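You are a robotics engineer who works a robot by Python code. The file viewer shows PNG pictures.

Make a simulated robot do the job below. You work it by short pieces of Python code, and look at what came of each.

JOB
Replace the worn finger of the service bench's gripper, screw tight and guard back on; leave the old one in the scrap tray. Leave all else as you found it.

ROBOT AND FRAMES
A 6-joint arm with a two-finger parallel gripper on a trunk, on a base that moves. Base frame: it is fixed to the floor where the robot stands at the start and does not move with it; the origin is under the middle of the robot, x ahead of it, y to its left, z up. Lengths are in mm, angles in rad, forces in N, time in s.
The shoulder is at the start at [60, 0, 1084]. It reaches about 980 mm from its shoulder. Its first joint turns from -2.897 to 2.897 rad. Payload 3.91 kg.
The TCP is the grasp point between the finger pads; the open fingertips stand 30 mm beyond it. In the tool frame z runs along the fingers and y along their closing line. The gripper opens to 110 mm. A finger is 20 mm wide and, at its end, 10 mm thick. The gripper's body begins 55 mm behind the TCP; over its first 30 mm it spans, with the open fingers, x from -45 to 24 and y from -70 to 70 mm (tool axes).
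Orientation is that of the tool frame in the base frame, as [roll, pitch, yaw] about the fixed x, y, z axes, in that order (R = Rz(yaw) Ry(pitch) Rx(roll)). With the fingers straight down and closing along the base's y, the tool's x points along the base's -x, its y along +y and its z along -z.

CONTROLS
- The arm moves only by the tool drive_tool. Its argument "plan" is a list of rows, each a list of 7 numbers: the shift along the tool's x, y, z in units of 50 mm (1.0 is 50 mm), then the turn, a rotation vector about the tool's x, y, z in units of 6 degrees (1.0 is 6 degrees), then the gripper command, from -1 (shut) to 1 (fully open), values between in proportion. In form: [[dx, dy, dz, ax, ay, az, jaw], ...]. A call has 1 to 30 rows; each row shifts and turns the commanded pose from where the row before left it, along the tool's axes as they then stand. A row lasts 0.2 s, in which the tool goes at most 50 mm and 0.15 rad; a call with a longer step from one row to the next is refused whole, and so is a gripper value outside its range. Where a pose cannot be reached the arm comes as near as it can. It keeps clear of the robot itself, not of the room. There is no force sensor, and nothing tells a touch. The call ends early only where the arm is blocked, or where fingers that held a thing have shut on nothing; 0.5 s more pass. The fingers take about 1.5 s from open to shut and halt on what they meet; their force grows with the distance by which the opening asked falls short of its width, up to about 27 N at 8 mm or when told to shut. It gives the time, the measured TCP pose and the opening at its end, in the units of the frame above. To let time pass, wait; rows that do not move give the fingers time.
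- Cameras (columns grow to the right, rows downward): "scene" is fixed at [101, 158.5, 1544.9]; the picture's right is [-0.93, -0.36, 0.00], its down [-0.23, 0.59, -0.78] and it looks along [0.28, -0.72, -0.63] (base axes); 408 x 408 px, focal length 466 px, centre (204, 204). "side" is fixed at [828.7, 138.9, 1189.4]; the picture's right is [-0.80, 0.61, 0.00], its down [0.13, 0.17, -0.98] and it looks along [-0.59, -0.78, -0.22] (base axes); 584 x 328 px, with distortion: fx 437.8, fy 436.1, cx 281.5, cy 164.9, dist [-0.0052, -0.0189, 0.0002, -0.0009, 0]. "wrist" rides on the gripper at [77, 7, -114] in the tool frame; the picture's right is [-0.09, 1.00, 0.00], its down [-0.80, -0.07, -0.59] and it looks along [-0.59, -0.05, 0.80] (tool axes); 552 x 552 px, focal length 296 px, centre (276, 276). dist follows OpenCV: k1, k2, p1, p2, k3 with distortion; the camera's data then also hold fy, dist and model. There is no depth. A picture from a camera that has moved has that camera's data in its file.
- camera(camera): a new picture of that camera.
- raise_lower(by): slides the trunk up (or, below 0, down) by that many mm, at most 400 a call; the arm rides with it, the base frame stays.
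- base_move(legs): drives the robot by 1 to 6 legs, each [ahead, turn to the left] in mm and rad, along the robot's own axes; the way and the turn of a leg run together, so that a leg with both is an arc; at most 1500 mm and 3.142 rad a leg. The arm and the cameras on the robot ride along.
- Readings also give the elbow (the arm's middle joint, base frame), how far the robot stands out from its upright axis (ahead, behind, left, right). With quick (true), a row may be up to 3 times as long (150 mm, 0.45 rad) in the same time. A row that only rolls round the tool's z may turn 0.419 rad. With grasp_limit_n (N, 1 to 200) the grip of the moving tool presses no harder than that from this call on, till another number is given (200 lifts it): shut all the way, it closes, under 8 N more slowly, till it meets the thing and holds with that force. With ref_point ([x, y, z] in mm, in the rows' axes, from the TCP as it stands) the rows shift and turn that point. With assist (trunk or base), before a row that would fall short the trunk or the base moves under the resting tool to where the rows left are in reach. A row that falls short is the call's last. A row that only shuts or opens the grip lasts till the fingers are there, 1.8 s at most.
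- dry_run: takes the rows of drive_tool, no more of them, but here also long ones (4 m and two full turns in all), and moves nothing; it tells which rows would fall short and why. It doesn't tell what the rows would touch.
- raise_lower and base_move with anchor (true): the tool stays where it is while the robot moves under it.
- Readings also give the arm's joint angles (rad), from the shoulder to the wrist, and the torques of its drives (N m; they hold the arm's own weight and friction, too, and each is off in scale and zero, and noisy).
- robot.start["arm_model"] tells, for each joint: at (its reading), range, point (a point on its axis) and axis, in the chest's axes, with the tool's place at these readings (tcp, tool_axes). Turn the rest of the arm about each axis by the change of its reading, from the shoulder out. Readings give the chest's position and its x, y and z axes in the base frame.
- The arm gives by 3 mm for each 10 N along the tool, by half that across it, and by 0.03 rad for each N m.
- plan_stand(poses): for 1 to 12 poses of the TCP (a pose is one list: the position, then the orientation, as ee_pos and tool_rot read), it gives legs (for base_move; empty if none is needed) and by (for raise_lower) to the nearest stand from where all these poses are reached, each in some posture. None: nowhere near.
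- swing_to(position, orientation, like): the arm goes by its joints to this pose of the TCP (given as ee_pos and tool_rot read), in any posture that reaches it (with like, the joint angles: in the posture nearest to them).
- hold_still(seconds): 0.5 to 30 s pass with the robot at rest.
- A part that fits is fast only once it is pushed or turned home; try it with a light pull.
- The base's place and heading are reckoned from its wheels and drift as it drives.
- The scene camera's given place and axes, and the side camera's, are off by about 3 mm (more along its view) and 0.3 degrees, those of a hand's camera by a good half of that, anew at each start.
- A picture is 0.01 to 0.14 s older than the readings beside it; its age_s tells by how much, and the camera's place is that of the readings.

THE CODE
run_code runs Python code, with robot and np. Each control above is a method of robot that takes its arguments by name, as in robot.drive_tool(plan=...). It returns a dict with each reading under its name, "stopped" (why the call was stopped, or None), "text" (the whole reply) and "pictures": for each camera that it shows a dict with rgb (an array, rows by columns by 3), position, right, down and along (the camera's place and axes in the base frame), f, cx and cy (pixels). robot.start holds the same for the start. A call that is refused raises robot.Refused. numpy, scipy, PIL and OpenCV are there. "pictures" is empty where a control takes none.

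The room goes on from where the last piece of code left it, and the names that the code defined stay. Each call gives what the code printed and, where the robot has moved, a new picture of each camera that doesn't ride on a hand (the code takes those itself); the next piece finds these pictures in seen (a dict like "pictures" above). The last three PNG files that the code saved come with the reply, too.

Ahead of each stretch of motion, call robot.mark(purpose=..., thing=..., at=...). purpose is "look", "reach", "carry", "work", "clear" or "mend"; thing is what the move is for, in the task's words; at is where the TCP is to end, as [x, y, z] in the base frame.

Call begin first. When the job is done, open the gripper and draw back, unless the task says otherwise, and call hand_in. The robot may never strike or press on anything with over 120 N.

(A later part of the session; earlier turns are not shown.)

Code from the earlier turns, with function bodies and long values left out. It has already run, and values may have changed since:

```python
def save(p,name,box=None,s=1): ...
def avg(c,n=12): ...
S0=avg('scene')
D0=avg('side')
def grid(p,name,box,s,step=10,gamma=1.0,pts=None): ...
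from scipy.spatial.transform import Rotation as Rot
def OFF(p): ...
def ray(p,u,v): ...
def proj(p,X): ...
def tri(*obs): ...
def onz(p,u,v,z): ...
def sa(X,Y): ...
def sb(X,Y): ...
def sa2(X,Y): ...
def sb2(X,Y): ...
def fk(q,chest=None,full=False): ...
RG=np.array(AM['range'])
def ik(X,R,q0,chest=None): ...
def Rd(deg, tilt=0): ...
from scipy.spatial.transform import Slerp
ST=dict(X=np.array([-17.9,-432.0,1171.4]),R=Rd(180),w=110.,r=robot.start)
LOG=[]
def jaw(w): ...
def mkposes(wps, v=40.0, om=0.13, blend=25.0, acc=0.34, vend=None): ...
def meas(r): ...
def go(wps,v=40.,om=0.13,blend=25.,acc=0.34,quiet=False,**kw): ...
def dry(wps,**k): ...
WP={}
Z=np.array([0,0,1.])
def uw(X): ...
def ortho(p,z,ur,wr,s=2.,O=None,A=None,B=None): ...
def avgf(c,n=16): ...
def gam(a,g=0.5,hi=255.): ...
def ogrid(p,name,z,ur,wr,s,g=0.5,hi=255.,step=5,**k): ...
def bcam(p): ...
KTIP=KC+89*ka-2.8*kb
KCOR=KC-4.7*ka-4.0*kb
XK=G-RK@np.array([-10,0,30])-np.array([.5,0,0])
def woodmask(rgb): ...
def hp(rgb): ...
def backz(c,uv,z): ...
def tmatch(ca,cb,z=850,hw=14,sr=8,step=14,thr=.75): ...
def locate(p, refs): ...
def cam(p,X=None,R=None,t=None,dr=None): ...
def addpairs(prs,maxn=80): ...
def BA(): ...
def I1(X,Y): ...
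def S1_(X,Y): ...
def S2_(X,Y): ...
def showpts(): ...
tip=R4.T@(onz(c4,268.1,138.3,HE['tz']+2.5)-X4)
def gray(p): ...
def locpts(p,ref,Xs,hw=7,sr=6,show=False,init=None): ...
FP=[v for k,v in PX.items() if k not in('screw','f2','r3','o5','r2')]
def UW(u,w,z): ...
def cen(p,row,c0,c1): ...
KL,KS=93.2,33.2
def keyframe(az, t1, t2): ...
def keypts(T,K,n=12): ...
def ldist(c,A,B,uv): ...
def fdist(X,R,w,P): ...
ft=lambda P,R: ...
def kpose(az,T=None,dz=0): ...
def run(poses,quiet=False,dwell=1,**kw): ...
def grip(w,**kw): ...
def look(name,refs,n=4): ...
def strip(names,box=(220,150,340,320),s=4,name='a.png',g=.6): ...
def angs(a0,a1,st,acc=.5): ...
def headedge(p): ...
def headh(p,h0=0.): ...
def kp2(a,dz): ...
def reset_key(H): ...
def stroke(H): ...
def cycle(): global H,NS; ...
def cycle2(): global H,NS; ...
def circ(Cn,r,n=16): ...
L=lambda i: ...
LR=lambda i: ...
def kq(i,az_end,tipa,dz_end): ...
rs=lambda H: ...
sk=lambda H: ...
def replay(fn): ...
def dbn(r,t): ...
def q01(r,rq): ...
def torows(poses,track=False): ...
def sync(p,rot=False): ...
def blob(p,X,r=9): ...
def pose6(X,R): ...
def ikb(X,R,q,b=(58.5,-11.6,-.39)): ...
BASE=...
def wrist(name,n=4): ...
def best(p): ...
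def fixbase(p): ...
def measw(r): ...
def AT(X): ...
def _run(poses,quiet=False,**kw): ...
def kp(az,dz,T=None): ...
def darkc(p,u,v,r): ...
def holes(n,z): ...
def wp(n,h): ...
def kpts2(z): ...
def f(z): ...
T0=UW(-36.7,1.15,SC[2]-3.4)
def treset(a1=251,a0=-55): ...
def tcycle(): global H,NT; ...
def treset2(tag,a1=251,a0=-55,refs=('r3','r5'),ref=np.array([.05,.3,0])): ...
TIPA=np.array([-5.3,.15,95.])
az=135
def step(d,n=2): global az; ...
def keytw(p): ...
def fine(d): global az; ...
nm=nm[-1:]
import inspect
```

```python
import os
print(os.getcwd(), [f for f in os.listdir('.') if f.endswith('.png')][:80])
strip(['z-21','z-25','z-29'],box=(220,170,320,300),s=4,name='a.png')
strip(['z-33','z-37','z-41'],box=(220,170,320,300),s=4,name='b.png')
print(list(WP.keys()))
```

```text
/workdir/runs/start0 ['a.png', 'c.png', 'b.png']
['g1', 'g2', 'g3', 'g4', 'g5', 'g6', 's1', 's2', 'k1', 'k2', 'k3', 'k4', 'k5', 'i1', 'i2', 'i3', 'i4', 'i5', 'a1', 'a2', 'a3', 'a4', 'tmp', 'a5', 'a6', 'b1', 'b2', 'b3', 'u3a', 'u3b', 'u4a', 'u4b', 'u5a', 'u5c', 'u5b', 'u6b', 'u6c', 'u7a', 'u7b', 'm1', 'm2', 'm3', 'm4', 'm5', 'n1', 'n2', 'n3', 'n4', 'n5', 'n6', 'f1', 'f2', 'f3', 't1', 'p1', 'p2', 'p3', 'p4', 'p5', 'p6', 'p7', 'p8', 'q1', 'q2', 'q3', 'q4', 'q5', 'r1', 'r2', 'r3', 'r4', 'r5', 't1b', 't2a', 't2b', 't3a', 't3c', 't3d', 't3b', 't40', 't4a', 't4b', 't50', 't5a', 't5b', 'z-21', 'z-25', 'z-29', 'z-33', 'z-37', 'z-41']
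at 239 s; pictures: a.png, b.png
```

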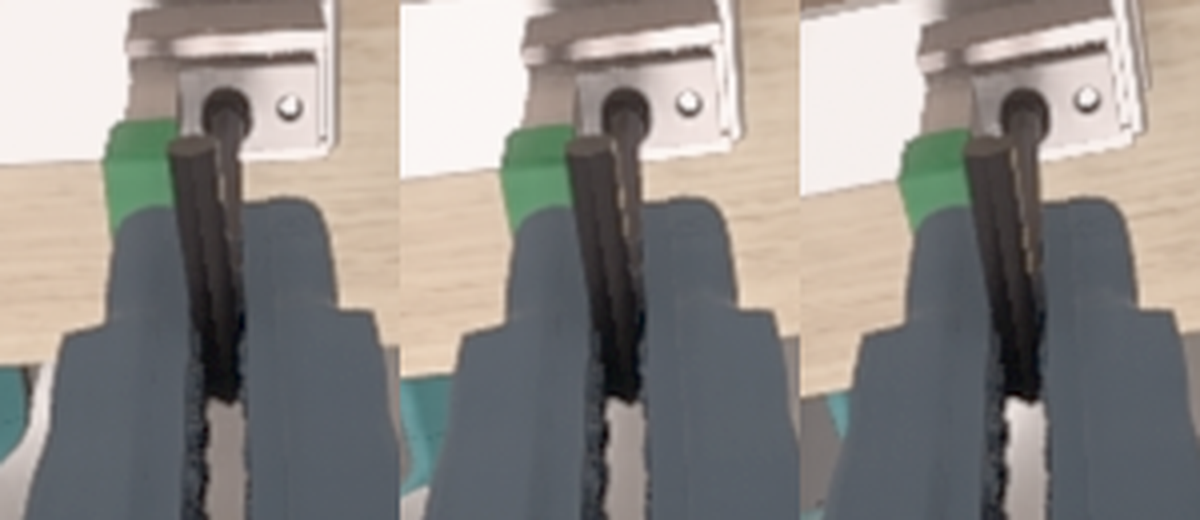

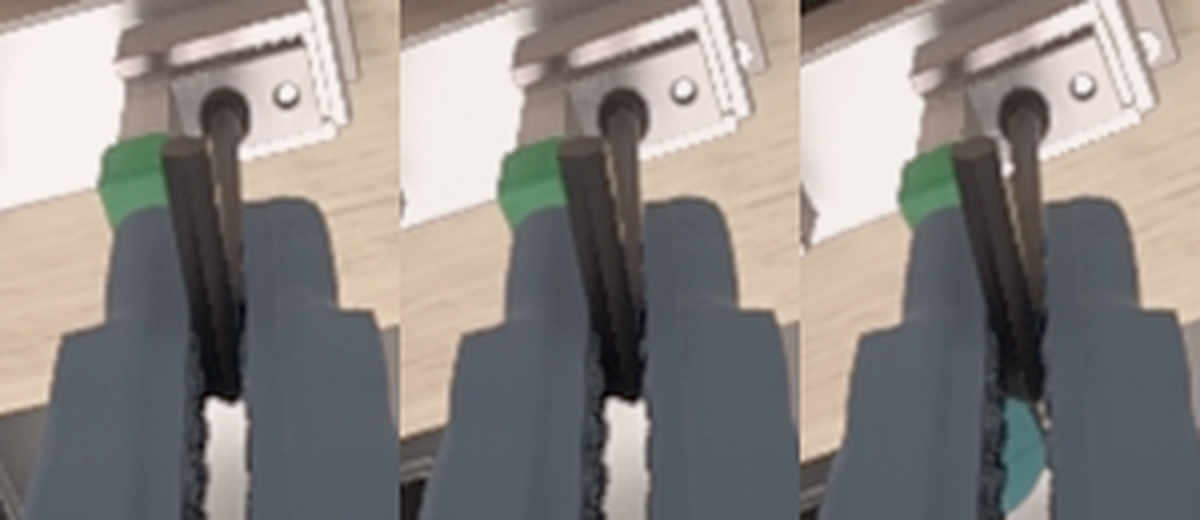

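```python
print(WP['a4'].keys())
for n in ['a1','a2','a3','a4','a5','a6','b1','b2','b3']:
    p=WP[n];R=p['cmd'][1];print(n,np.round(np.degrees(np.arctan2(R[1,0],R[0,0])),1),p['cmd'][0])
strip(['a2','a3','a4','a5'],box=(220,170,320,300),s=3,name='a.png')
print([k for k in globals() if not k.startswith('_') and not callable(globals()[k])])
print(type(S0),type(D0))
save(S0 if isinstance(S0,dict) else S0.astype(np.uint8),'b.png',(60,60,300,260),5)
```

```text
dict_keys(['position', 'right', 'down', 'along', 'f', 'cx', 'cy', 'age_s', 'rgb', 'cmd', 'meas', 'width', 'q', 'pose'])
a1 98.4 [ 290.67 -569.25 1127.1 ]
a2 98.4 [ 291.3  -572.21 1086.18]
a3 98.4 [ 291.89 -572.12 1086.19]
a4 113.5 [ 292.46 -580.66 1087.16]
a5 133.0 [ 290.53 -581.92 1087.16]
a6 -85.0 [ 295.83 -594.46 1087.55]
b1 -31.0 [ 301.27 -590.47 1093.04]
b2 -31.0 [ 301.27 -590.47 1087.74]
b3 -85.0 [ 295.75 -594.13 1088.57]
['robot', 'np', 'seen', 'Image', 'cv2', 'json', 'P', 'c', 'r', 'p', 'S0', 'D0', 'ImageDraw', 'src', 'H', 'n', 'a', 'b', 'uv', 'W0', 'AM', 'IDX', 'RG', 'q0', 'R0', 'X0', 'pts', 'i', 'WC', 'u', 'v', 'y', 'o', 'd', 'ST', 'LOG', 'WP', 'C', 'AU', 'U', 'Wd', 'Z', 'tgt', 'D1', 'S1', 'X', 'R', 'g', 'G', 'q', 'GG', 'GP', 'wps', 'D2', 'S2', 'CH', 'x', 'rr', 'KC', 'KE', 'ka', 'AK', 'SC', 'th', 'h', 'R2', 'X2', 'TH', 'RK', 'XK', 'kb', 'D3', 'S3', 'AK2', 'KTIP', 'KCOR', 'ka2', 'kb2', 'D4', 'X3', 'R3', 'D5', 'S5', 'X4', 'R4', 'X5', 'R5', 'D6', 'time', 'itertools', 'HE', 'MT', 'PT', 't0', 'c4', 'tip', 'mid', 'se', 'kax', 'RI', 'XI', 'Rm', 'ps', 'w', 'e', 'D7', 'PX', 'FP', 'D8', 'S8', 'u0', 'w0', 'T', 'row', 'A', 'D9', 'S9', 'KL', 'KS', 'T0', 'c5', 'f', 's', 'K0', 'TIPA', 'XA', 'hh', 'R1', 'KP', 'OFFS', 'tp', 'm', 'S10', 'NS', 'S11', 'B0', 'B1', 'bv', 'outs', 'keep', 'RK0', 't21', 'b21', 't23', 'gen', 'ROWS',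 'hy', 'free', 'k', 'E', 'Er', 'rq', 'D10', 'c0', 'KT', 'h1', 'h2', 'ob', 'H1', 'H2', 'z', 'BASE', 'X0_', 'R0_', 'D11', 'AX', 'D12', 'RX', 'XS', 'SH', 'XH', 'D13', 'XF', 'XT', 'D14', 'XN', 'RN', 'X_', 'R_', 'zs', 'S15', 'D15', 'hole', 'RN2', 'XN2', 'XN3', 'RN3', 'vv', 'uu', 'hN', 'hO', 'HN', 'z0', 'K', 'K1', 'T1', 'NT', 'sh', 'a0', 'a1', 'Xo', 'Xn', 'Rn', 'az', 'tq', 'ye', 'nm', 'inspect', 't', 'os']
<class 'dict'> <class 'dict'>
at 239 s; pictures: a.png, b.png
```

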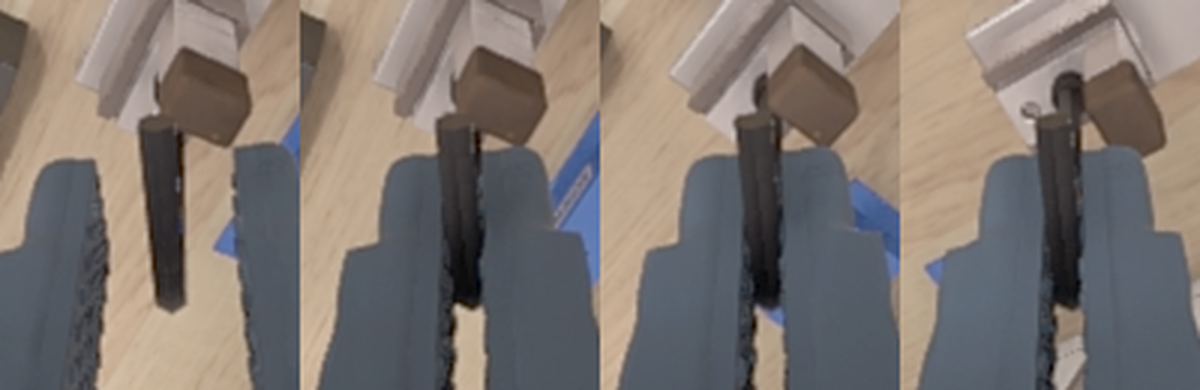

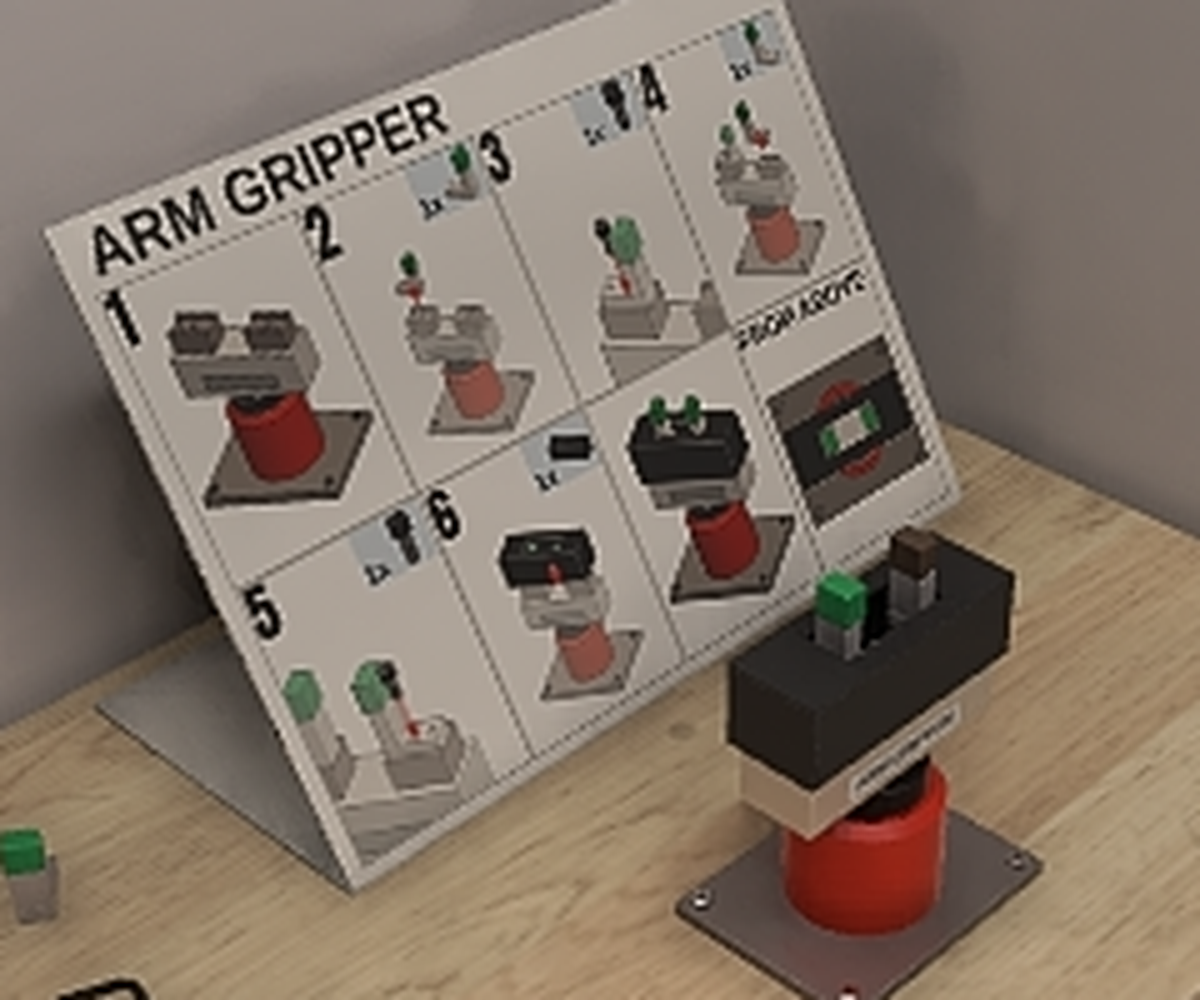

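```python
print(len(LOG),type(LOG[0]))
for r_ in LOG:
    rr_=r_ if isinstance(r_,dict) else [x for x in r_ if isinstance(x,dict)][0]
    if rr_['width']<7: print(rr_['time_s'],rr_['ee_pos'],round(np.degrees(rr_['tool_rot'][2]),1),rr_['width'],rr_['joint torques'][6],rr_['joint angles'][6])
```

```text
101 <class 'tuple'>
23.3 [550.8, -375.3, 881.9] 137.5 5.0 -0.2 0.066
24.6 [550.3, -377.5, 905.9] 137.5 5.0 -0.26 0.068
28.8 [266.7, -593.1, 1066.4] -172.5 5.0 -0.18 -2.206
29.9 [266.0, -590.4, 1058.7] -172.6 5.0 -0.19 -2.227
31.8 [265.1, -591.1, 1053.3] -172.5 5.0 -0.15 -2.239
39.8 [292.1, -572.8, 1086.8] 98.5 4.6 -0.17 0.246
41.5 [293.8, -580.9, 1088.0] 113.3 4.6 -0.28 -0.024
42.9 [290.4, -581.5, 1088.4] 133.0 4.6 -0.18 -0.374
47.1 [295.6, -594.6, 1087.3] -84.9 4.6 -0.28 -2.854
51.5 [301.7, -591.5, 1093.3] -30.8 4.6 -0.23 2.496
52.7 [301.0, -591.6, 1087.2] -31.2 4.6 -0.18 2.505
57.5 [296.1, -594.0, 1089.0] -84.9 4.6 -0.16 -2.852
62.5 [301.5, -591.1, 1087.6] -31.1 4.6 -0.21 2.501
67.4 [295.7, -596.1, 1090.2] -84.9 4.6 -0.3 -2.857
72.5 [301.2, -592.3, 1088.7] -31.1 4.6 -0.23 2.501
77.4 [295.5, -595.1, 1091.5] -85.4 4.6 -0.22 -2.843
82.5 [301.1, -590.9, 1092.9] -31.3 4.6 -0.23 2.505
85.4 [300.5, -583.7, 1093.4] 34.5 4.6 -0.16 1.365
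89.5 [294.6, -594.6, 1094.1] -85.6 4.6 -0.26 -2.843
93.9 [300.2, -590.2, 1093.9] -31.5 4.6 -0.25 2.512
99.6 [294.7, -595.0, 1095.0] -85.9 4.6 -0.25 -2.84
101.1 [296.1, -593.6, 1105.9] -85.3 4.6 -0.27 -2.847
105.1 [300.9, -591.2, 1095.6] -31.2 4.6 -0.25 2.491
111.2 [295.6, -593.6, 1094.6] -84.8 4.6 -0.26 -2.845
113.4 [312.1, -664.3, 1122.9] -105.0 4.6 -0.28 -2.512
119.5 [362.9, -726.1, 977.4] -111.6 4.6 -0.15 -2.417
121.8 [362.9, -729.8, 955.2] -111.4 4.6 -0.24 -2.419
122.6 [362.5, -728.6, 951.8] -111.4 4.6 -0.14 -2.419
172.4 [360.0, -731.5, 949.0] -111.8 4.7 -0.21 -2.445
175.3 [299.5, -588.0, 1105.9] -111.4 4.6 -0.19 -2.456
176.6 [301.0, -586.6, 1095.6] -111.7 4.6 -0.22 -2.438
178.1 [300.5, -586.0, 1091.8] -111.7 4.6 -0.16 -2.438
183.6 [303.1, -586.0, 1090.7] -54.4 4.6 -0.26 2.841
189.2 [300.1, -587.2, 1090.9] -108.5 4.6 -0.16 -2.496
194.1 [304.8, -585.7, 1090.6] -54.7 4.6 -0.25 2.85
199.6 [299.9, -586.2, 1092.2] -108.5 4.6 -0.18 -2.494
200.7 [303.0, -585.6, 1093.5] -108.5 4.6 -0.19 -2.492
202.0 [301.6, -586.7, 1089.6] -108.5 4.6 -0.25 -2.496
206.9 [304.4, -585.8, 1088.1] -54.4 4.6 -0.24 2.843
211.6 [300.0, -587.7, 1093.2] -108.5 4.6 -0.13 -2.499
212.9 [302.2, -587.7, 1090.7] -108.6 4.6 -0.21 -2.492
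219.0 [306.1, -585.8, 1088.1] -54.5 4.6 -0.19 2.848
223.7 [300.2, -586.3, 1094.0] -99.2 4.6 -0.12 -2.656
228.4 [300.2, -580.2, 1086.7] 135.2 4.6 -0.24 -0.463
229.1 [300.4, -579.2, 1086.7] 116.4 4.6 -0.17 -0.138
229.9 [301.1, -577.6, 1086.1] 97.5 4.6 -0.18 0.187
230.7 [302.5, -577.9, 1086.8] 78.5 4.6 -0.23 0.525
231.5 [304.8, -578.1, 1087.5] 59.5 4.6 -0.2 0.852
232.3 [306.9, -579.6, 1087.8] 40.4 4.6 -0.19 1.19
233.1 [306.6, -580.5, 1086.1] 21.4 4.6 -0.22 1.524
234.0 [306.2, -582.7, 1086.1] 2.5 4.6 -0.17 1.852
234.8 [306.3, -583.8, 1085.9] -15.9 4.7 -0.04 2.171
235.4 [306.1, -584.1, 1085.9] -19.8 4.7 0.03 2.238
236.2 [305.8, -584.1, 1086.5] -23.9 4.7 0.02 2.311
236.9 [305.5, -583.9, 1086.5] -27.7 4.6 0.04 2.379
237.5 [305.4, -584.1, 1086.5] -31.7 4.7 0.16 2.447
238.3 [305.5, -585.9, 1086.4] -35.8 4.8 0.14 2.52
239.0 [305.4, -585.9, 1086.4] -39.9 5.3 0.12 2.594
at 239 s; pictures: none, as the robot has not moved
```

```python
print(RG)
print('KL,KS',KL,KS,'T0',T0,'KTIP',KTIP,'KCOR',KCOR,'XK',XK,'tip',tip,'FP',FP)
print(BASE)
q=np.array(ST['r']['joint angles'])
for nm,RI_,RK_ in [('down',Rd(59,-72),Rd(137.35,18)),('up',Rd(239,72),Rd(317.35,-18))]:
    XI_=T0+Z*58-RI_[:,2]*26
    print(nm,ikb(XI_,RI_,q),ikb(np.array([550,-375,882.]),RK_,q))
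strip(['k2','k3','k4','k5'],box=(200,120,360,320),s=2,name='a.png')
strip(['i1','i3','i4','i5'],box=(200,120,360,320),s=2,name='b.png')
```

```text
[[-2.86  2.86]
 [-1.47  2.06]
 [ 0.    0.  ]
 [ 0.03  2.57]
 [-2.86  2.86]
 [-2.01  2.01]
 [-3.    3.  ]]
KL,KS 93.2 33.2 T0 [ 295.38 -587.37  992.24] KTIP [ 504.38 -333.06  852.5 ] KCOR [ 573.33 -396.52  852.5 ] XK [ 549.95 -375.46  881.42] tip [43.64 -0.2  52.69] FP [array([ 291.19, -598.14,  988.58]), array([ 281.84, -600.04,  988.54]), array([ 277.09, -600.15,  982.9 ]), array([ 277.  , -599.99,  964.9 ]), array([ 299.7 , -609.61,  965.57]), array([ 291.58, -576.86,  989.03]), array([ 317.85, -500.46,  983.05]), array([ 304.11, -534.49,  982.9 ]), array([ 303.58, -534.51,  965.31]), array([ 326.66, -543.94,  965.52])]
{'c': array([  61.1,   -2.4, 1083.1]), 'R': array([[ 0.93,  0.37,  0.  ],
       [-0.37,  0.93, -0.  ],
       [-0.  ,  0.  ,  1.  ]]), 'dX': array([-6.4 , -4.46,  0.  ]), 'dR': array([[ 1.  ,  0.01,  0.  ],
       [-0.01,  1.  , -0.  ],
       [-0.  ,  0.  ,  1.  ]])}
down (array([ 0.5 ,  0.53,  0.  ,  2.03, -1.69,  1.12,  2.53]), np.float64(4.1258745165893117e-13)) (array([0.28, 0.87, 0.  , 1.5 , 0.03, 1.09, 0.06]), np.float64(3.189101603497772e-12))
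up (array([ 0.5 ,  0.53,  0.  ,  2.03,  1.46, -1.12,  2.53]), np.float64(7.548206398522737e-13)) (array([0.32, 0.86, 0.  , 1.52, 0.12, 1.07, 3.  ]), np.float64(30.281229958079397))
at 239 s; pictures: a.png, b.png
```

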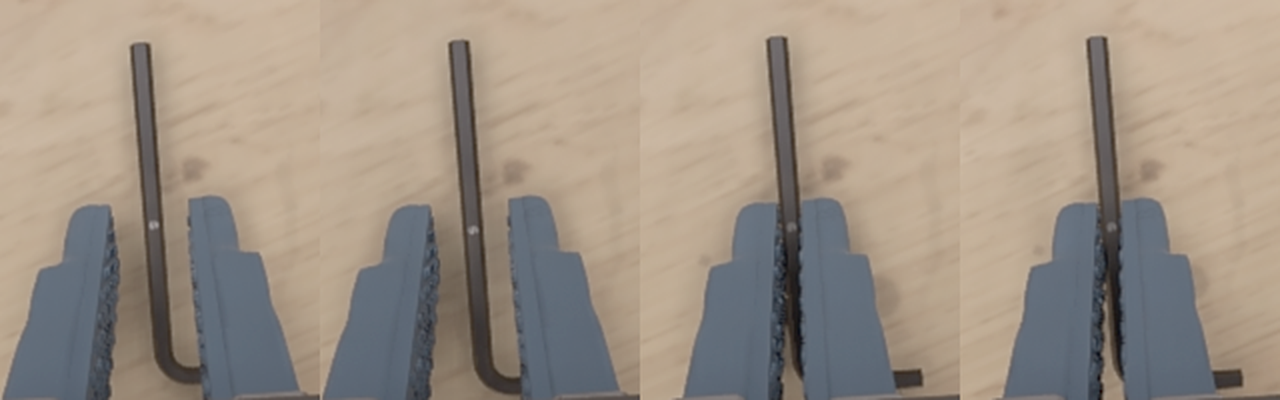

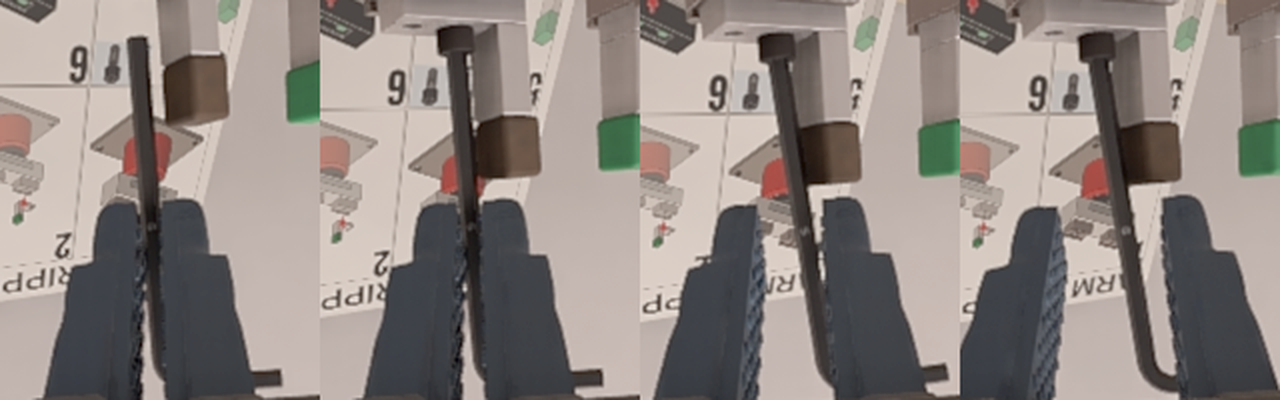

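```python
robot.mark(purpose="clear",thing="hex key",at=AT(kp(-31,-.8)[0]))
run([kp(-38,-.9),kp(-34,-.9),kp(-31,-.8)],dwell=1);az=-31
p=look('y1',('b1','t1b'),6);X,R=p['pose'];print('tip-T0',X+R@TIPA-T0, headh(p))
strip(['z-41','y1'],box=(220,170,320,300),s=4,name='a.png')
```

```text
t 240.1 pos [ 299.95 -587.93 1086.8 ] err [0.88 1.43 0.28] rot err deg [-0.32  0.41 -0.29] w 4.7 
   q [0.867, 0.531, 0.0, 1.464, -0.002, 1.133, 2.429] tq [-0.12, -22.07, -0.71, -10.19, -0.19, -0.18, -0.21]
y1 cam in tool [  77.39    9.36 -113.53]
n 343 res px 0.03975228471740877 d [ 0.5   0.45 -0.56 -0.03 -0.    0.01]
   vs cmd [ 1.03  0.95 -0.64] [-0.37  0.38 -0.26] age 0.101
tip-T0 [ 0.47  0.36 -1.4 ] (-0.27, 0.29)
at 240 s; pictures: scene, side, a.png
```

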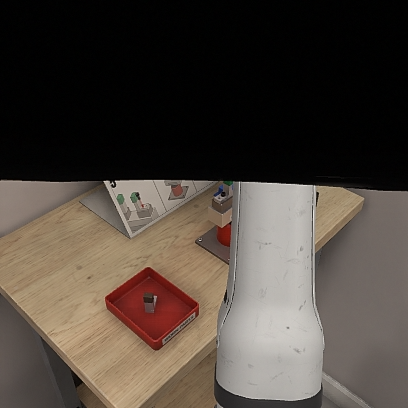

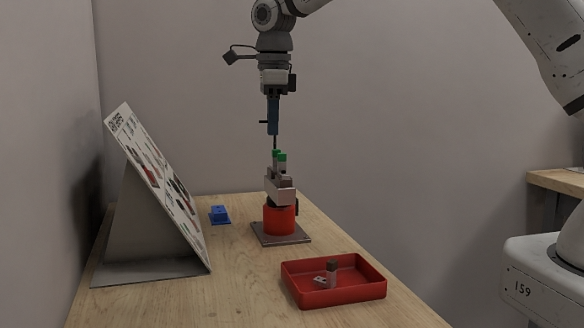

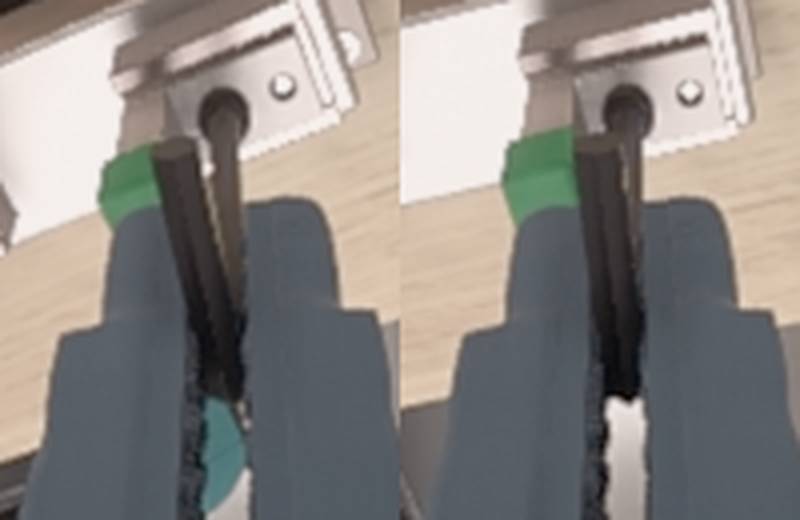

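```python
grip(26)
p=look('y2',('b1','t1b'),6)
D16=avg('side')
strip(['y1','y2'],box=(220,150,340,300),s=4,name='a.png')
save(D16,'b.png',(235,90,315,210),8)
```

```text
t 240.8 pos [ 299.85 -587.93 1086.4 ] err [ 0.78  1.43 -0.12] rot err deg [-0.28  0.25 -0.23] w 25.9 
   q [0.869, 0.531, 0.0, 1.464, 0.003, 1.133, 2.426] tq [0.46, -23.7, -1.1, -9.69, -0.2, -0.25, -0.26]
y2 cam in tool [  76.54    8.78 -112.41]
n 357 res px 0.03990538773344099 d [ 0.72  0.27 -0.42  0.02  0.06  0.02]
   vs cmd [ 1.01  1.09 -1.17] [-0.26  0.23 -0.23] age 0.118
at 241 s; pictures: scene, side, a.png, b.png
```

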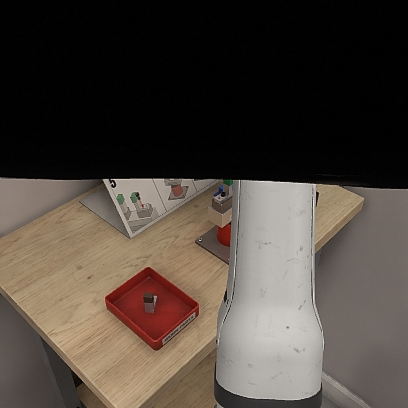

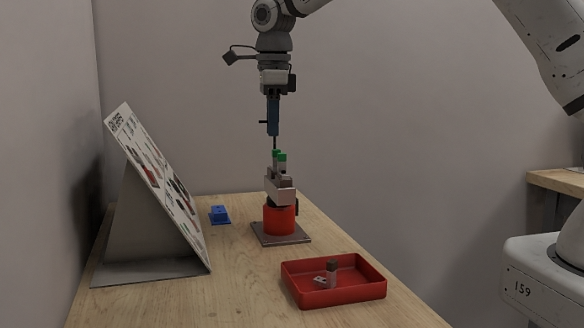

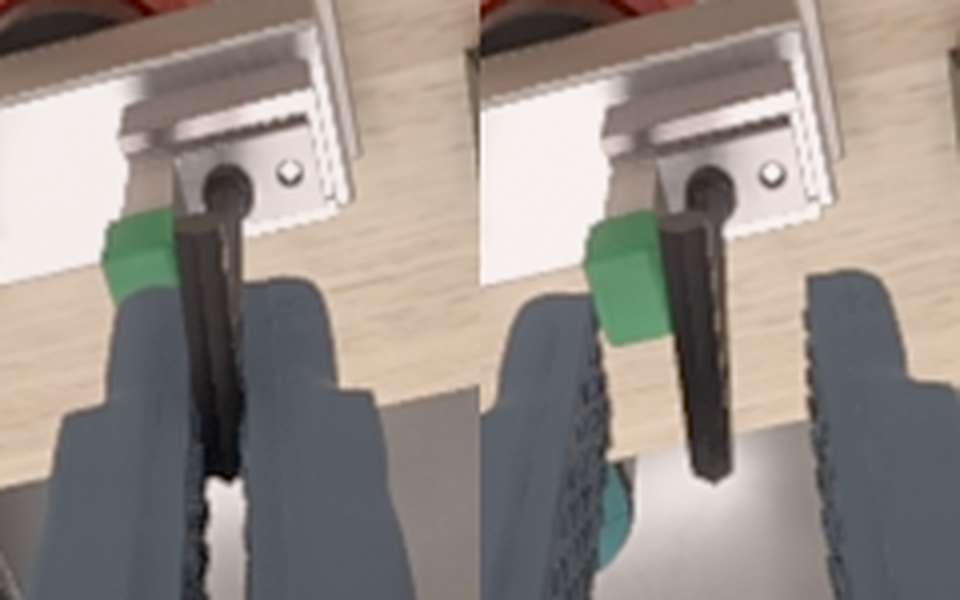

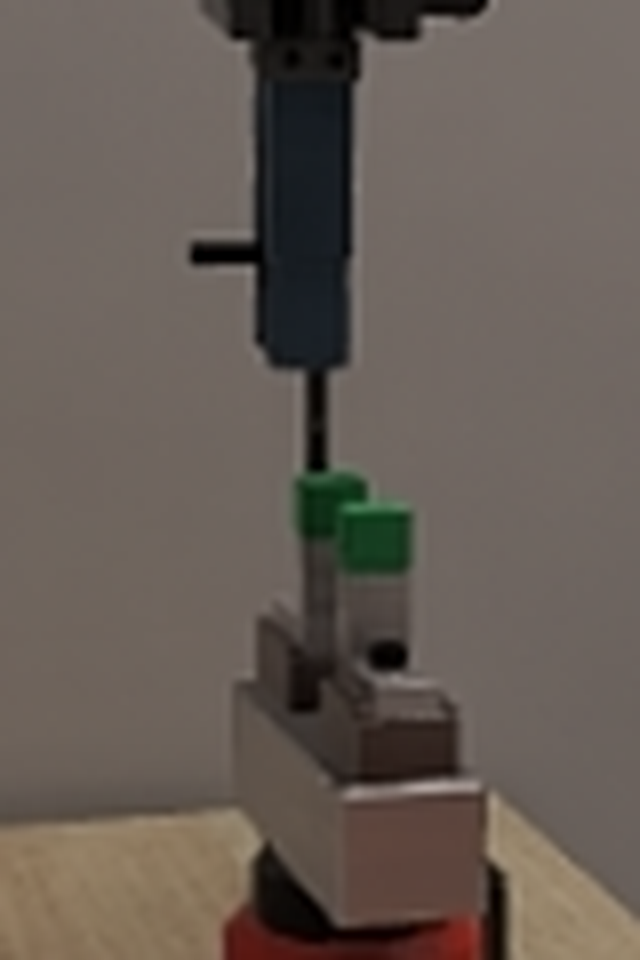

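```python
TK=20;RI2=Rd(59,-90+TK);TB=T0-.5*Z
tip2=np.array([-4,0,27.8])+58*np.array([np.cos(np.radians(TK)),0,np.sin(np.radians(TK))])
XI2=TB-RI2@tip2;print(XI2,tip2)
sl_=Slerp([0,1],Rot.from_matrix([ST['R'],RI2]));d59=Rd(59)[:,0]
def byft(F,f,w=28):
    R=sl_(f).as_matrix();return (np.array(F)-30*R[:,2],R,w)
F0=ST['X']+30*ST['R'][:,2]
wps=[byft(F0+Z*44,.12),byft(np.r_[TB[:2],1094]+d59*26,.6),(XI2-RI2[:,2]*24,RI2,28)]
ps=mkposes(wps,v=22,om=.13,blend=14)
KP=np.vstack([keypts(TB,keyframe(-31,t1,t2),24) for t1,t2 in[(0,0),(6,0),(4,2),(4,-2)]])
POST=np.array([UW(u,w,1028) for u in(-30,-22,-14,12,20,28) for w in(-7,1,9)])
q=np.array(ST['r']['joint angles'])
for X,R,w in ps+[(XI2,RI2,28),(XI2,RI2,5)]:
    q,e=ikb(X,R,q);print(X,round(fdist(X,R,w,KP),1),round(fdist(X,R,w,POST),1),q,round(e,1))
print(robot.dry_run(plan=torows(ps)[:30])['text'])
```

```text
[ 309.54 -563.8  1055.49] [50.5   0.   47.64]
[ 299.83 -589.11 1093.91] 9.1 35.5 [ 0.85  0.51  0.    1.47 -0.02  1.15  2.42] 0.0
[ 301.38 -588.6  1108.68] 8.8 49.2 [ 0.83  0.5   0.    1.45 -0.08  1.19  2.41] 0.0
[ 304.98 -585.12 1125.55] 13.5 64.6 [ 0.79  0.49  0.    1.43 -0.16  1.23  2.39] 0.0
[ 307.09 -581.93 1126.67] 14.1 64.2 [ 0.76  0.48  0.    1.44 -0.26  1.23  2.37] 0.0
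[ 309.73 -577.65 1125.94] 12.9 62.2 [ 0.72  0.48  0.    1.47 -0.36  1.22  2.35] 0.0
[ 312.75 -572.62 1123.91] 11.7 59.0 [ 0.68  0.47  0.    1.51 -0.46  1.21  2.34] 0.0
[ 315.78 -567.56 1121.83] 11.7 56.3 [ 0.64  0.46  0.    1.55 -0.56  1.19  2.34] 0.0
[ 318.8  -562.5  1119.73] 12.3 54.4 [ 0.61  0.45  0.    1.6  -0.66  1.18  2.33] 0.0
[ 321.32 -558.04 1117.07] 12.6 52.3 [ 0.57  0.45  0.    1.65 -0.76  1.17  2.33] 0.0
[ 323.07 -554.51 1113.49] 12.5 50.1 [ 0.54  0.44  0.    1.7  -0.87  1.15  2.34] 0.0
[ 324.18 -551.18 1107.08] 11.9 45.7 [ 0.51  0.44  0.    1.76 -0.98  1.13  2.35] 0.0
[ 323.87 -549.5  1098.77] 9.6 40.6 [ 0.5   0.45  0.    1.82 -1.1   1.12  2.37] 0.0
[ 323.19 -548.25 1090.05] 7.4 36.2 [ 0.48  0.45  0.    1.88 -1.22  1.1   2.4 ] 0.0
[ 322.52 -547.   1081.32] 9.8 30.0 [ 0.47  0.46  0.    1.94 -1.35  1.1   2.43] 0.0
[ 321.84 -545.75 1072.6 ] 15.5 23.3 [ 0.46  0.47  0.    2.   -1.48  1.1   2.47] 0.0
[ 321.38 -544.9  1066.66] 17.4 18.9 [ 0.46  0.48  0.    2.03 -1.57  1.11  2.49] 0.0
[ 321.15 -544.47 1063.7 ] 18.3 16.7 [ 0.45  0.49  0.    2.05 -1.61  1.11  2.5 ] 0.0
[ 309.54 -563.8  1055.49] 7.2 9.6 [ 0.5   0.52  0.    2.03 -1.66  1.09  2.51] 0.0
[ 309.54 -563.8  1055.49] 0.0 8.3 [ 0.5   0.52  0.    2.03 -1.66  1.09  2.51] 0.0
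every row is in reach
at 241 s; pictures: scene, side
```

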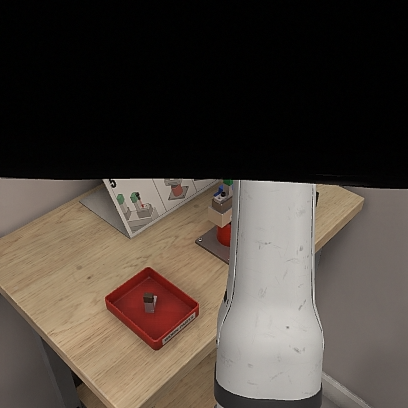

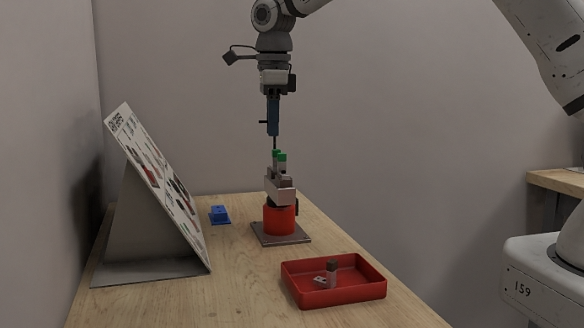

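```python
wps=[byft(F0+Z*52,.03,30),byft(np.r_[TB[:2],1102]+d59*38,.6,30),(XI2-RI2[:,2]*30,RI2,30)]
ps=mkposes(wps,v=20,om=.12,blend=16)
print([round(fdist(X,R,w,KP),1) for X,R,w in ps]);print([round(fdist(X,R,w,POST),1) for X,R,w in ps])
robot.mark(purpose="reach",thing="hex key",at=AT(XI2))
run(ps,dwell=2)
p=wrist('y3',6);print(best(p)[0]-ST['X'])
D17=avg('side')
save(p,'a.png',None,2)
save(D17,'b.png',(180,60,380,260),5)
```

```text
[np.float64(9.7), np.float64(10.1), np.float64(15.0), np.float64(21.3), np.float64(22.1), np.float64(21.2), np.float64(20.1), np.float64(20.2), np.float64(20.7), np.float64(21.5), np.float64(23.0), np.float64(24.3), np.float64(25.1), np.float64(25.0), np.float64(22.7), np.float64(19.3), np.float64(16.7), np.float64(17.1), np.float64(21.1), np.float64(23.0), np.float64(23.7)]
[np.float64(34.8), np.float64(47.6), np.float64(66.2), np.float64(75.1), np.float64(74.8), np.float64(72.1), np.float64(69.0), np.float64(66.5), np.float64(64.3), np.float64(62.6), np.float64(61.3), np.float64(59.7), np.float64(57.6), np.float64(53.9), np.float64(48.5), np.float64(42.8), np.float64(37.2), np.float64(32.1), np.float64(27.6), np.float64(23.1), np.float64(20.8)]
t 245.5 pos [ 325.49 -538.31 1064.6 ] err [ 1.41  1.29 -1.12] rot err deg [-0.28  0.36 -0.22] w 28.4 
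   q [0.456, 0.492, 0.0, 2.046, -1.614, 1.119, 2.492] tq [0.57, -19.46, -0.76, -7.58, -0.72, 0.77, -0.18]
y3 cam in tool [  76.19    7.41 -113.98]
[ 1.38  1.03 -0.62]
at 246 s; pictures: scene, side, a.png, b.png
```

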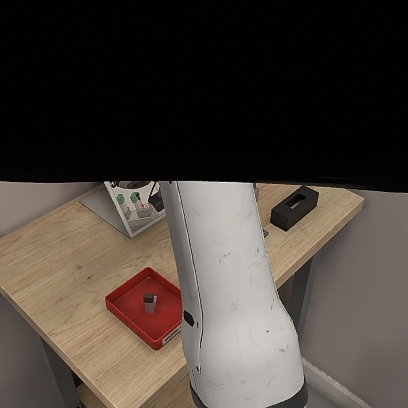

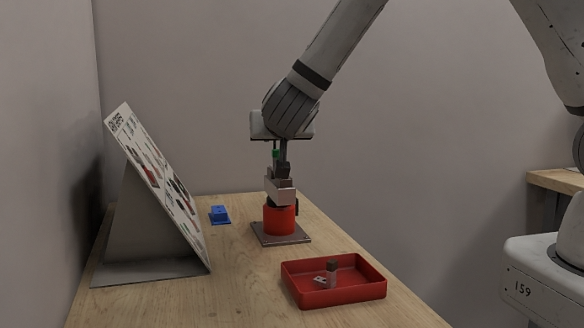

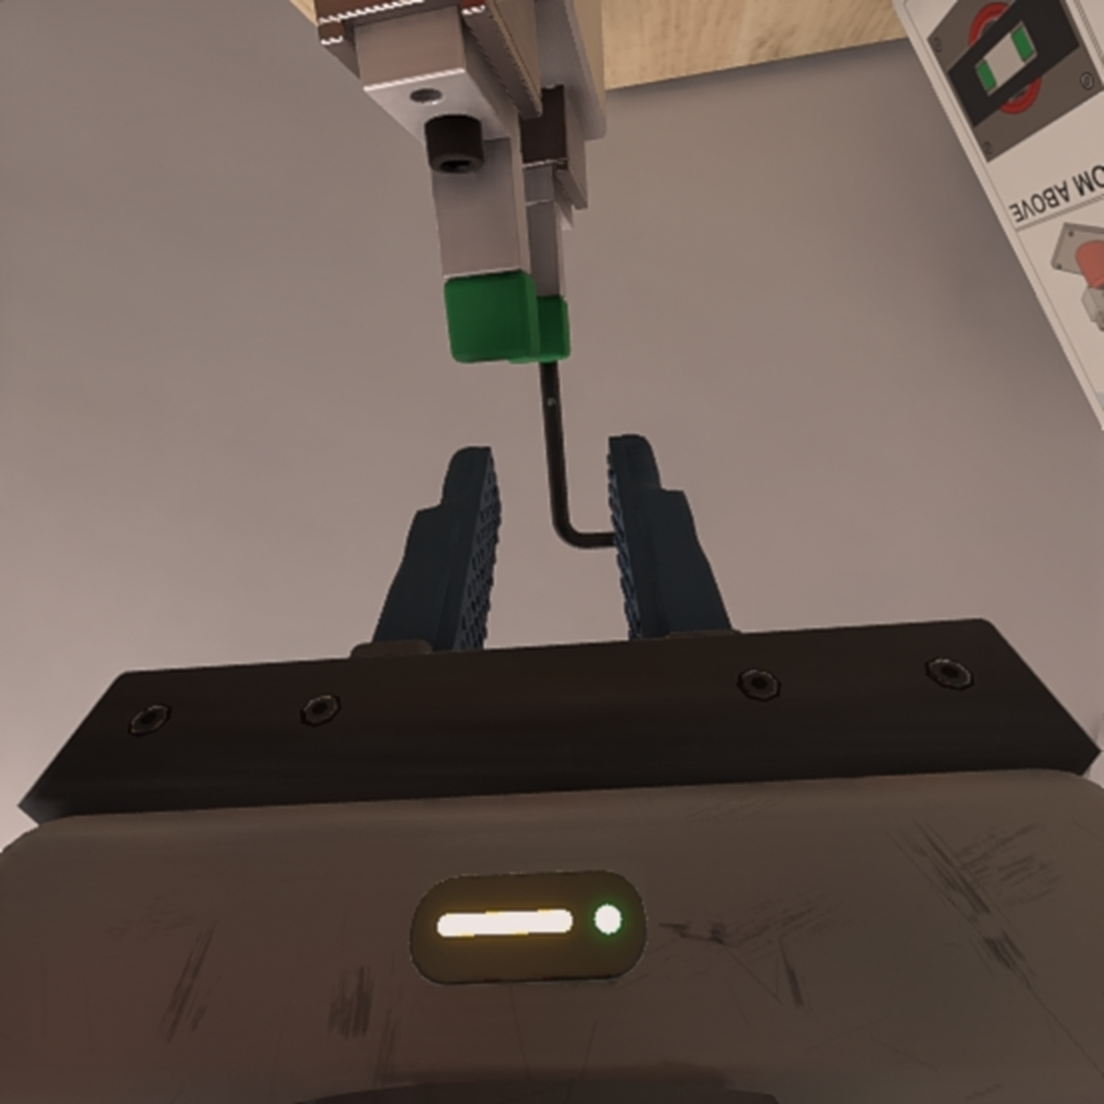

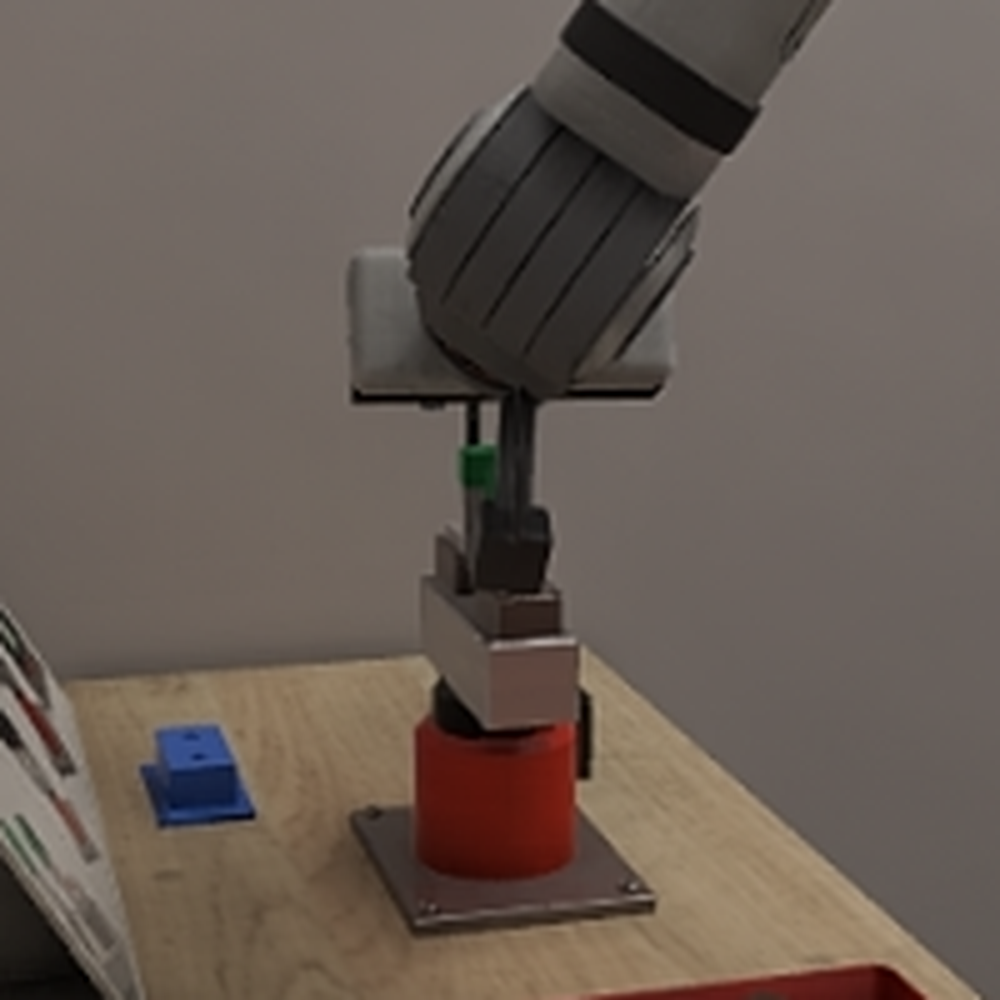

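```python
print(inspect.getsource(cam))
p=WP['y3'];c=cam(p);X,R=best(p)
for t1 in(0,1,2):
    P_=keypts(TB,keyframe(-31,t1,0),6);print(t1,(2*proj(c,P_)).round(1).tolist())
# key from the earlier top picture
c2=cam(WP['y2']);print('corner',onz(c2,(220+231/4,150+470/4),TB[2]+KL),'end',onz(c2,(220+204/4,150+222/4),TB[2]+KL),TB)
```

```text
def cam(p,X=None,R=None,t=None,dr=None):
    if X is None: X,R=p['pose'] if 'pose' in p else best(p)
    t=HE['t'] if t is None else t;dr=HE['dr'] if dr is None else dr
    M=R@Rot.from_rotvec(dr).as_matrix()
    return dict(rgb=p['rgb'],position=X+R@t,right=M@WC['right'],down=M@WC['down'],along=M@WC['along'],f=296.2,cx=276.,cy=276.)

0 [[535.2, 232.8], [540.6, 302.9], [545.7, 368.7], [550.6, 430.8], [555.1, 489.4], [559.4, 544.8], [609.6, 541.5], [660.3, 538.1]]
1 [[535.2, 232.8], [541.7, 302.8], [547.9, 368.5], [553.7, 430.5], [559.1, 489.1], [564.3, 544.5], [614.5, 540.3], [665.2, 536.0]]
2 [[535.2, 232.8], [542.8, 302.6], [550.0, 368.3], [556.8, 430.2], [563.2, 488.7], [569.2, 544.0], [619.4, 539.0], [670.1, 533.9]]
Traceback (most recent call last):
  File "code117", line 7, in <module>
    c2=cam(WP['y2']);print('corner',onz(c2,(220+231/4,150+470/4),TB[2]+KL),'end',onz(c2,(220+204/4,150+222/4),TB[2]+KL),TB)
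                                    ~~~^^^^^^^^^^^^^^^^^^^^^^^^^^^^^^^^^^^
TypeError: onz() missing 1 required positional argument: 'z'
at 246 s; pictures: none, as the robot has not moved
```

```python
XI3=XI2+.7*RI2[:,1]-np.array([1.3,1.2,-.6])
go([(XI3,RI2,20)],v=14,dwell=1)
p=wrist('y4',4);print(best(p)[0]-XI2)
grip(0)
p=wrist('y5',6);print(best(p)[0]-XI2)
strip(['y4','y5','k5'],box=(200,100,360,320),s=2.5,name='a.png')
```

```text
t 246.8 pos [ 309.57 -566.07 1056.7 ] err [ 0.73 -0.73  0.6 ] rot err deg [-0.16  0.33 -0.15] w 21.5 
   q [0.517, 0.527, 0.0, 2.018, -1.667, 1.087, 2.499] tq [0.08, -20.29, -0.43, -7.72, -0.92, 0.71, -0.15]
y4 cam in tool [  78.36    5.01 -115.09]
[-0.54 -0.76  0.68]
t 247.6 pos [ 309.77 -566.18 1056.4 ] err [ 0.93 -0.83  0.3 ] rot err deg [-0.16  0.33 -0.15] w 4.9 
   q [0.517, 0.527, 0.0, 2.016, -1.667, 1.087, 2.499] tq [0.82, -21.05, -0.92, -7.5, -0.77, 0.87, -0.2]
y5 cam in tool [  78.26    5.   -115.12]
[-0.27 -1.01  0.73]
at 248 s; pictures: scene, side, a.png
```

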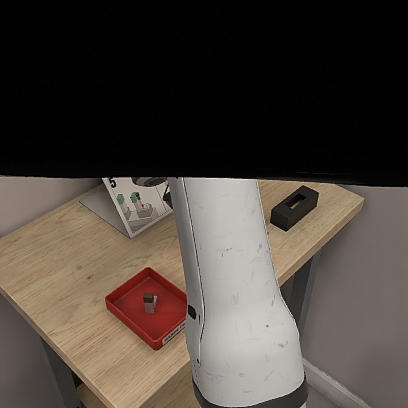

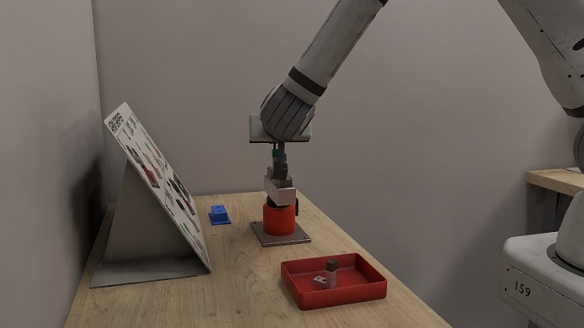

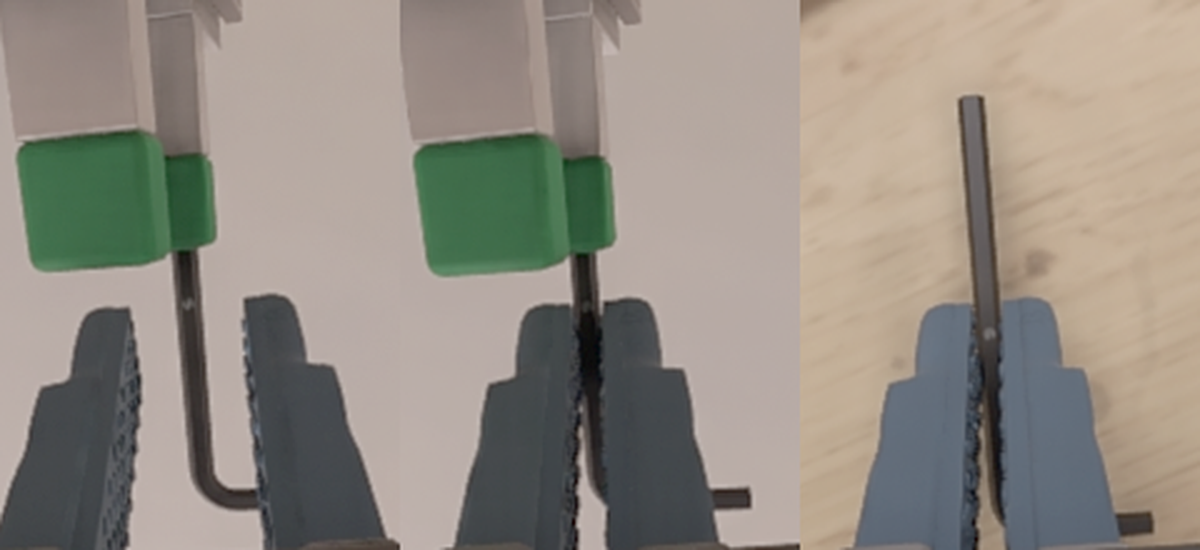

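```python
X,R=best(WP['y5']);tip3=R.T@(TB-X);print(tip3)
RK2=Rd(137.35,TK);XK2=np.r_[KTIP[:2],855.5]-RK2@(tip3*[1,0,1]);print(XK2,'lowest finger corner',(XK2+RK2@[-10,0,30])[2])
robot.mark(purpose="carry",thing="hex key",at=AT(XK2))
X0_=ST['X'].copy()
run([(X0_+Z*d,RI2,0) for d in(1.5,4.5,10,20,34,47,55)],dwell=0)
p=wrist('y6',4)
strip(['y5','y6'],box=(180,0,380,320),s=2.5,name='a.png')
wps=[(np.array([440,-435,1095.]),Slerp([0,1],Rot.from_matrix([RI2,RK2]))(.55).as_matrix(),0),(XK2+Z*70,RK2,0),(XK2+Z*20,RK2,0)]
ps=mkposes(wps,v=[36,36,25],om=.13,blend=50)
q=np.array(ST['r']['joint angles'])
for X,R,w in ps:
    q,e=ikb(X,R,q);print(uw(X),'tip',uw(X+R@tip3),'cam',uw(X+R@[105,7,-110]),'ends',uw(X+R@[0,100,-90]),uw(X+R@[0,-100,-90]),round(e,1))
print(robot.dry_run(plan=torows(ps)[:30])['text'])
```

```text
[51.77  0.13 46.69]
[ 551.9  -376.84  881.66] lowest finger corner 850.0529054013248
t 249.4 pos [ 310.39 -564.99 1113.3 ] err [1.56 0.38 2.19] rot err deg [-0.17  0.32 -0.21] w 4.9 
   q [0.515, 0.426, 0.0, 1.99, -1.599, 1.079, 2.354] tq [0.06, -19.2, -1.0, -8.86, -0.99, 0.78, -0.21]
y6 cam in tool [  79.12    6.54 -113.66]
[  -4.62    7.98 1110.49] tip [ -28.6     3.57 1045.18] cam [ 134.45   31.54 1053.23] ends [  65.6   118.5  1141.39] [  90.98  -79.84 1145.84] 0.0
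[   8.6    13.53 1109.24] tip [ -11.55    7.73 1042.76] cam [ 151.82   28.79 1059.96] ends [  81.85  121.94 1140.58] [  97.72  -77.01 1153.52] 0.0
[  28.04   21.69 1107.4 ] tip [  13.49   13.45 1039.73] cam [ 175.77   24.99 1070.8 ] ends [ 105.49  126.8  1139.85] [ 106.47  -71.71 1164.19] 0.0
[  47.48   29.85 1105.57] tip [  38.45   18.76 1037.34] cam [ 197.74   21.65 1082.58] ends [ 128.79  131.47 1139.67] [ 113.99  -65.02 1173.95] 0.0
[  66.92   38.02 1103.73] tip [  63.22   23.7  1035.6 ] cam [ 217.71   18.97 1095.1 ] ends [ 151.67  136.   1140.02] [ 120.46  -56.9  1182.62] 0.0
[  86.36   46.18 1101.89] tip [  87.72   28.32 1034.52] cam [ 235.66   17.1  1108.14] ends [ 174.1   140.44 1140.85] [ 126.08  -47.37 1190.05] 0.0
[ 105.81   54.34 1100.05] tip [ 111.89   32.67 1034.08] cam [ 251.62   16.2  1121.46] ends [ 196.01  144.86 1142.12] [ 131.06  -36.44 1196.08] 0.0
[ 124.9    62.54 1097.66] tip [ 135.29   36.84 1033.7 ] cam [ 265.29   16.44 1134.27] ends [ 217.02  149.35 1143.24] [ 135.28  -24.12 1200.05] 0.0
[ 142.28   70.9  1092.52] tip [ 156.5    41.04 1031.15] cam [ 275.39   18.08 1144.16] ends [ 235.75  154.09 1141.95] [ 137.59  -10.34 1199.65] 0.0
[ 158.74   80.   1083.78] tip [ 176.25   45.88 1025.56] cam [ 282.82   21.78 1150.03] ends [ 252.96  159.7  1137.35] [ 139.04    5.38 1193.98] 0.0
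[ 175.49   91.   1069.12] tip [ 195.69   52.62 1014.55] cam [ 288.93   28.82 1149.34] ends [ 269.84  167.43 1127.05] [ 141.04   24.12 1180.65] 0.0
[ 189.5   102.27 1050.08] tip [211.77  59.67 999.6 ] cam [ 290.88   37.6  1143.42] ends [ 283.38  175.66 1112.53] [ 140.82   44.1  1161.19] 0.0
[ 202.94  113.6  1030.1 ] tip [226.61  66.89 984.09] cam [ 290.98   47.95 1135.51] ends [ 295.74  184.26 1097.15] [ 140.75   65.   1139.05] 0.0
[ 216.37  124.93 1010.13] tip [240.76  74.29 968.9 ] cam [ 290.04   59.83 1126.36] ends [ 307.51  193.18 1081.79] [ 141.61   86.6  1115.21] 0.0
[229.81 136.26 990.16] tip [254.21  81.92 953.94] cam [ 288.27   73.24 1115.79] ends [ 318.72  202.49 1066.37] [ 143.59  108.75 1089.71] 0.0
[241.62 146.22 970.99] tip [265.35  88.48 939.95] cam [ 284.29   86.77 1104.48] ends [ 327.78  210.83 1051.63] [ 145.26  129.91 1063.44] 0.0
[250.23 153.48 952.64] tip [272.72  92.9  926.47] cam [ 277.93   98.63 1091.92] ends [ 333.4   216.97 1037.21] [ 145.76  147.75 1037.21] 0.0
[255.7  158.09 926.03] tip [278.18  97.51 899.87] cam [ 283.4   103.24 1065.31] ends [ 338.86  221.58 1010.61] [ 151.23  152.36 1010.61] 0.0
[255.7  158.09 909.79] tip [278.18  97.51 883.62] cam [ 283.4   103.24 1049.07] ends [338.86 221.58 994.36] [151.23 152.36 994.36] 0.0
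[255.7  158.09 901.66] tip [278.18  97.51 875.5 ] cam [ 283.4   103.24 1040.94] ends [338.86 221.58 986.24] [151.23 152.36 986.24] 0.0
every row is in reach
at 249 s; pictures: scene, side, a.png
```

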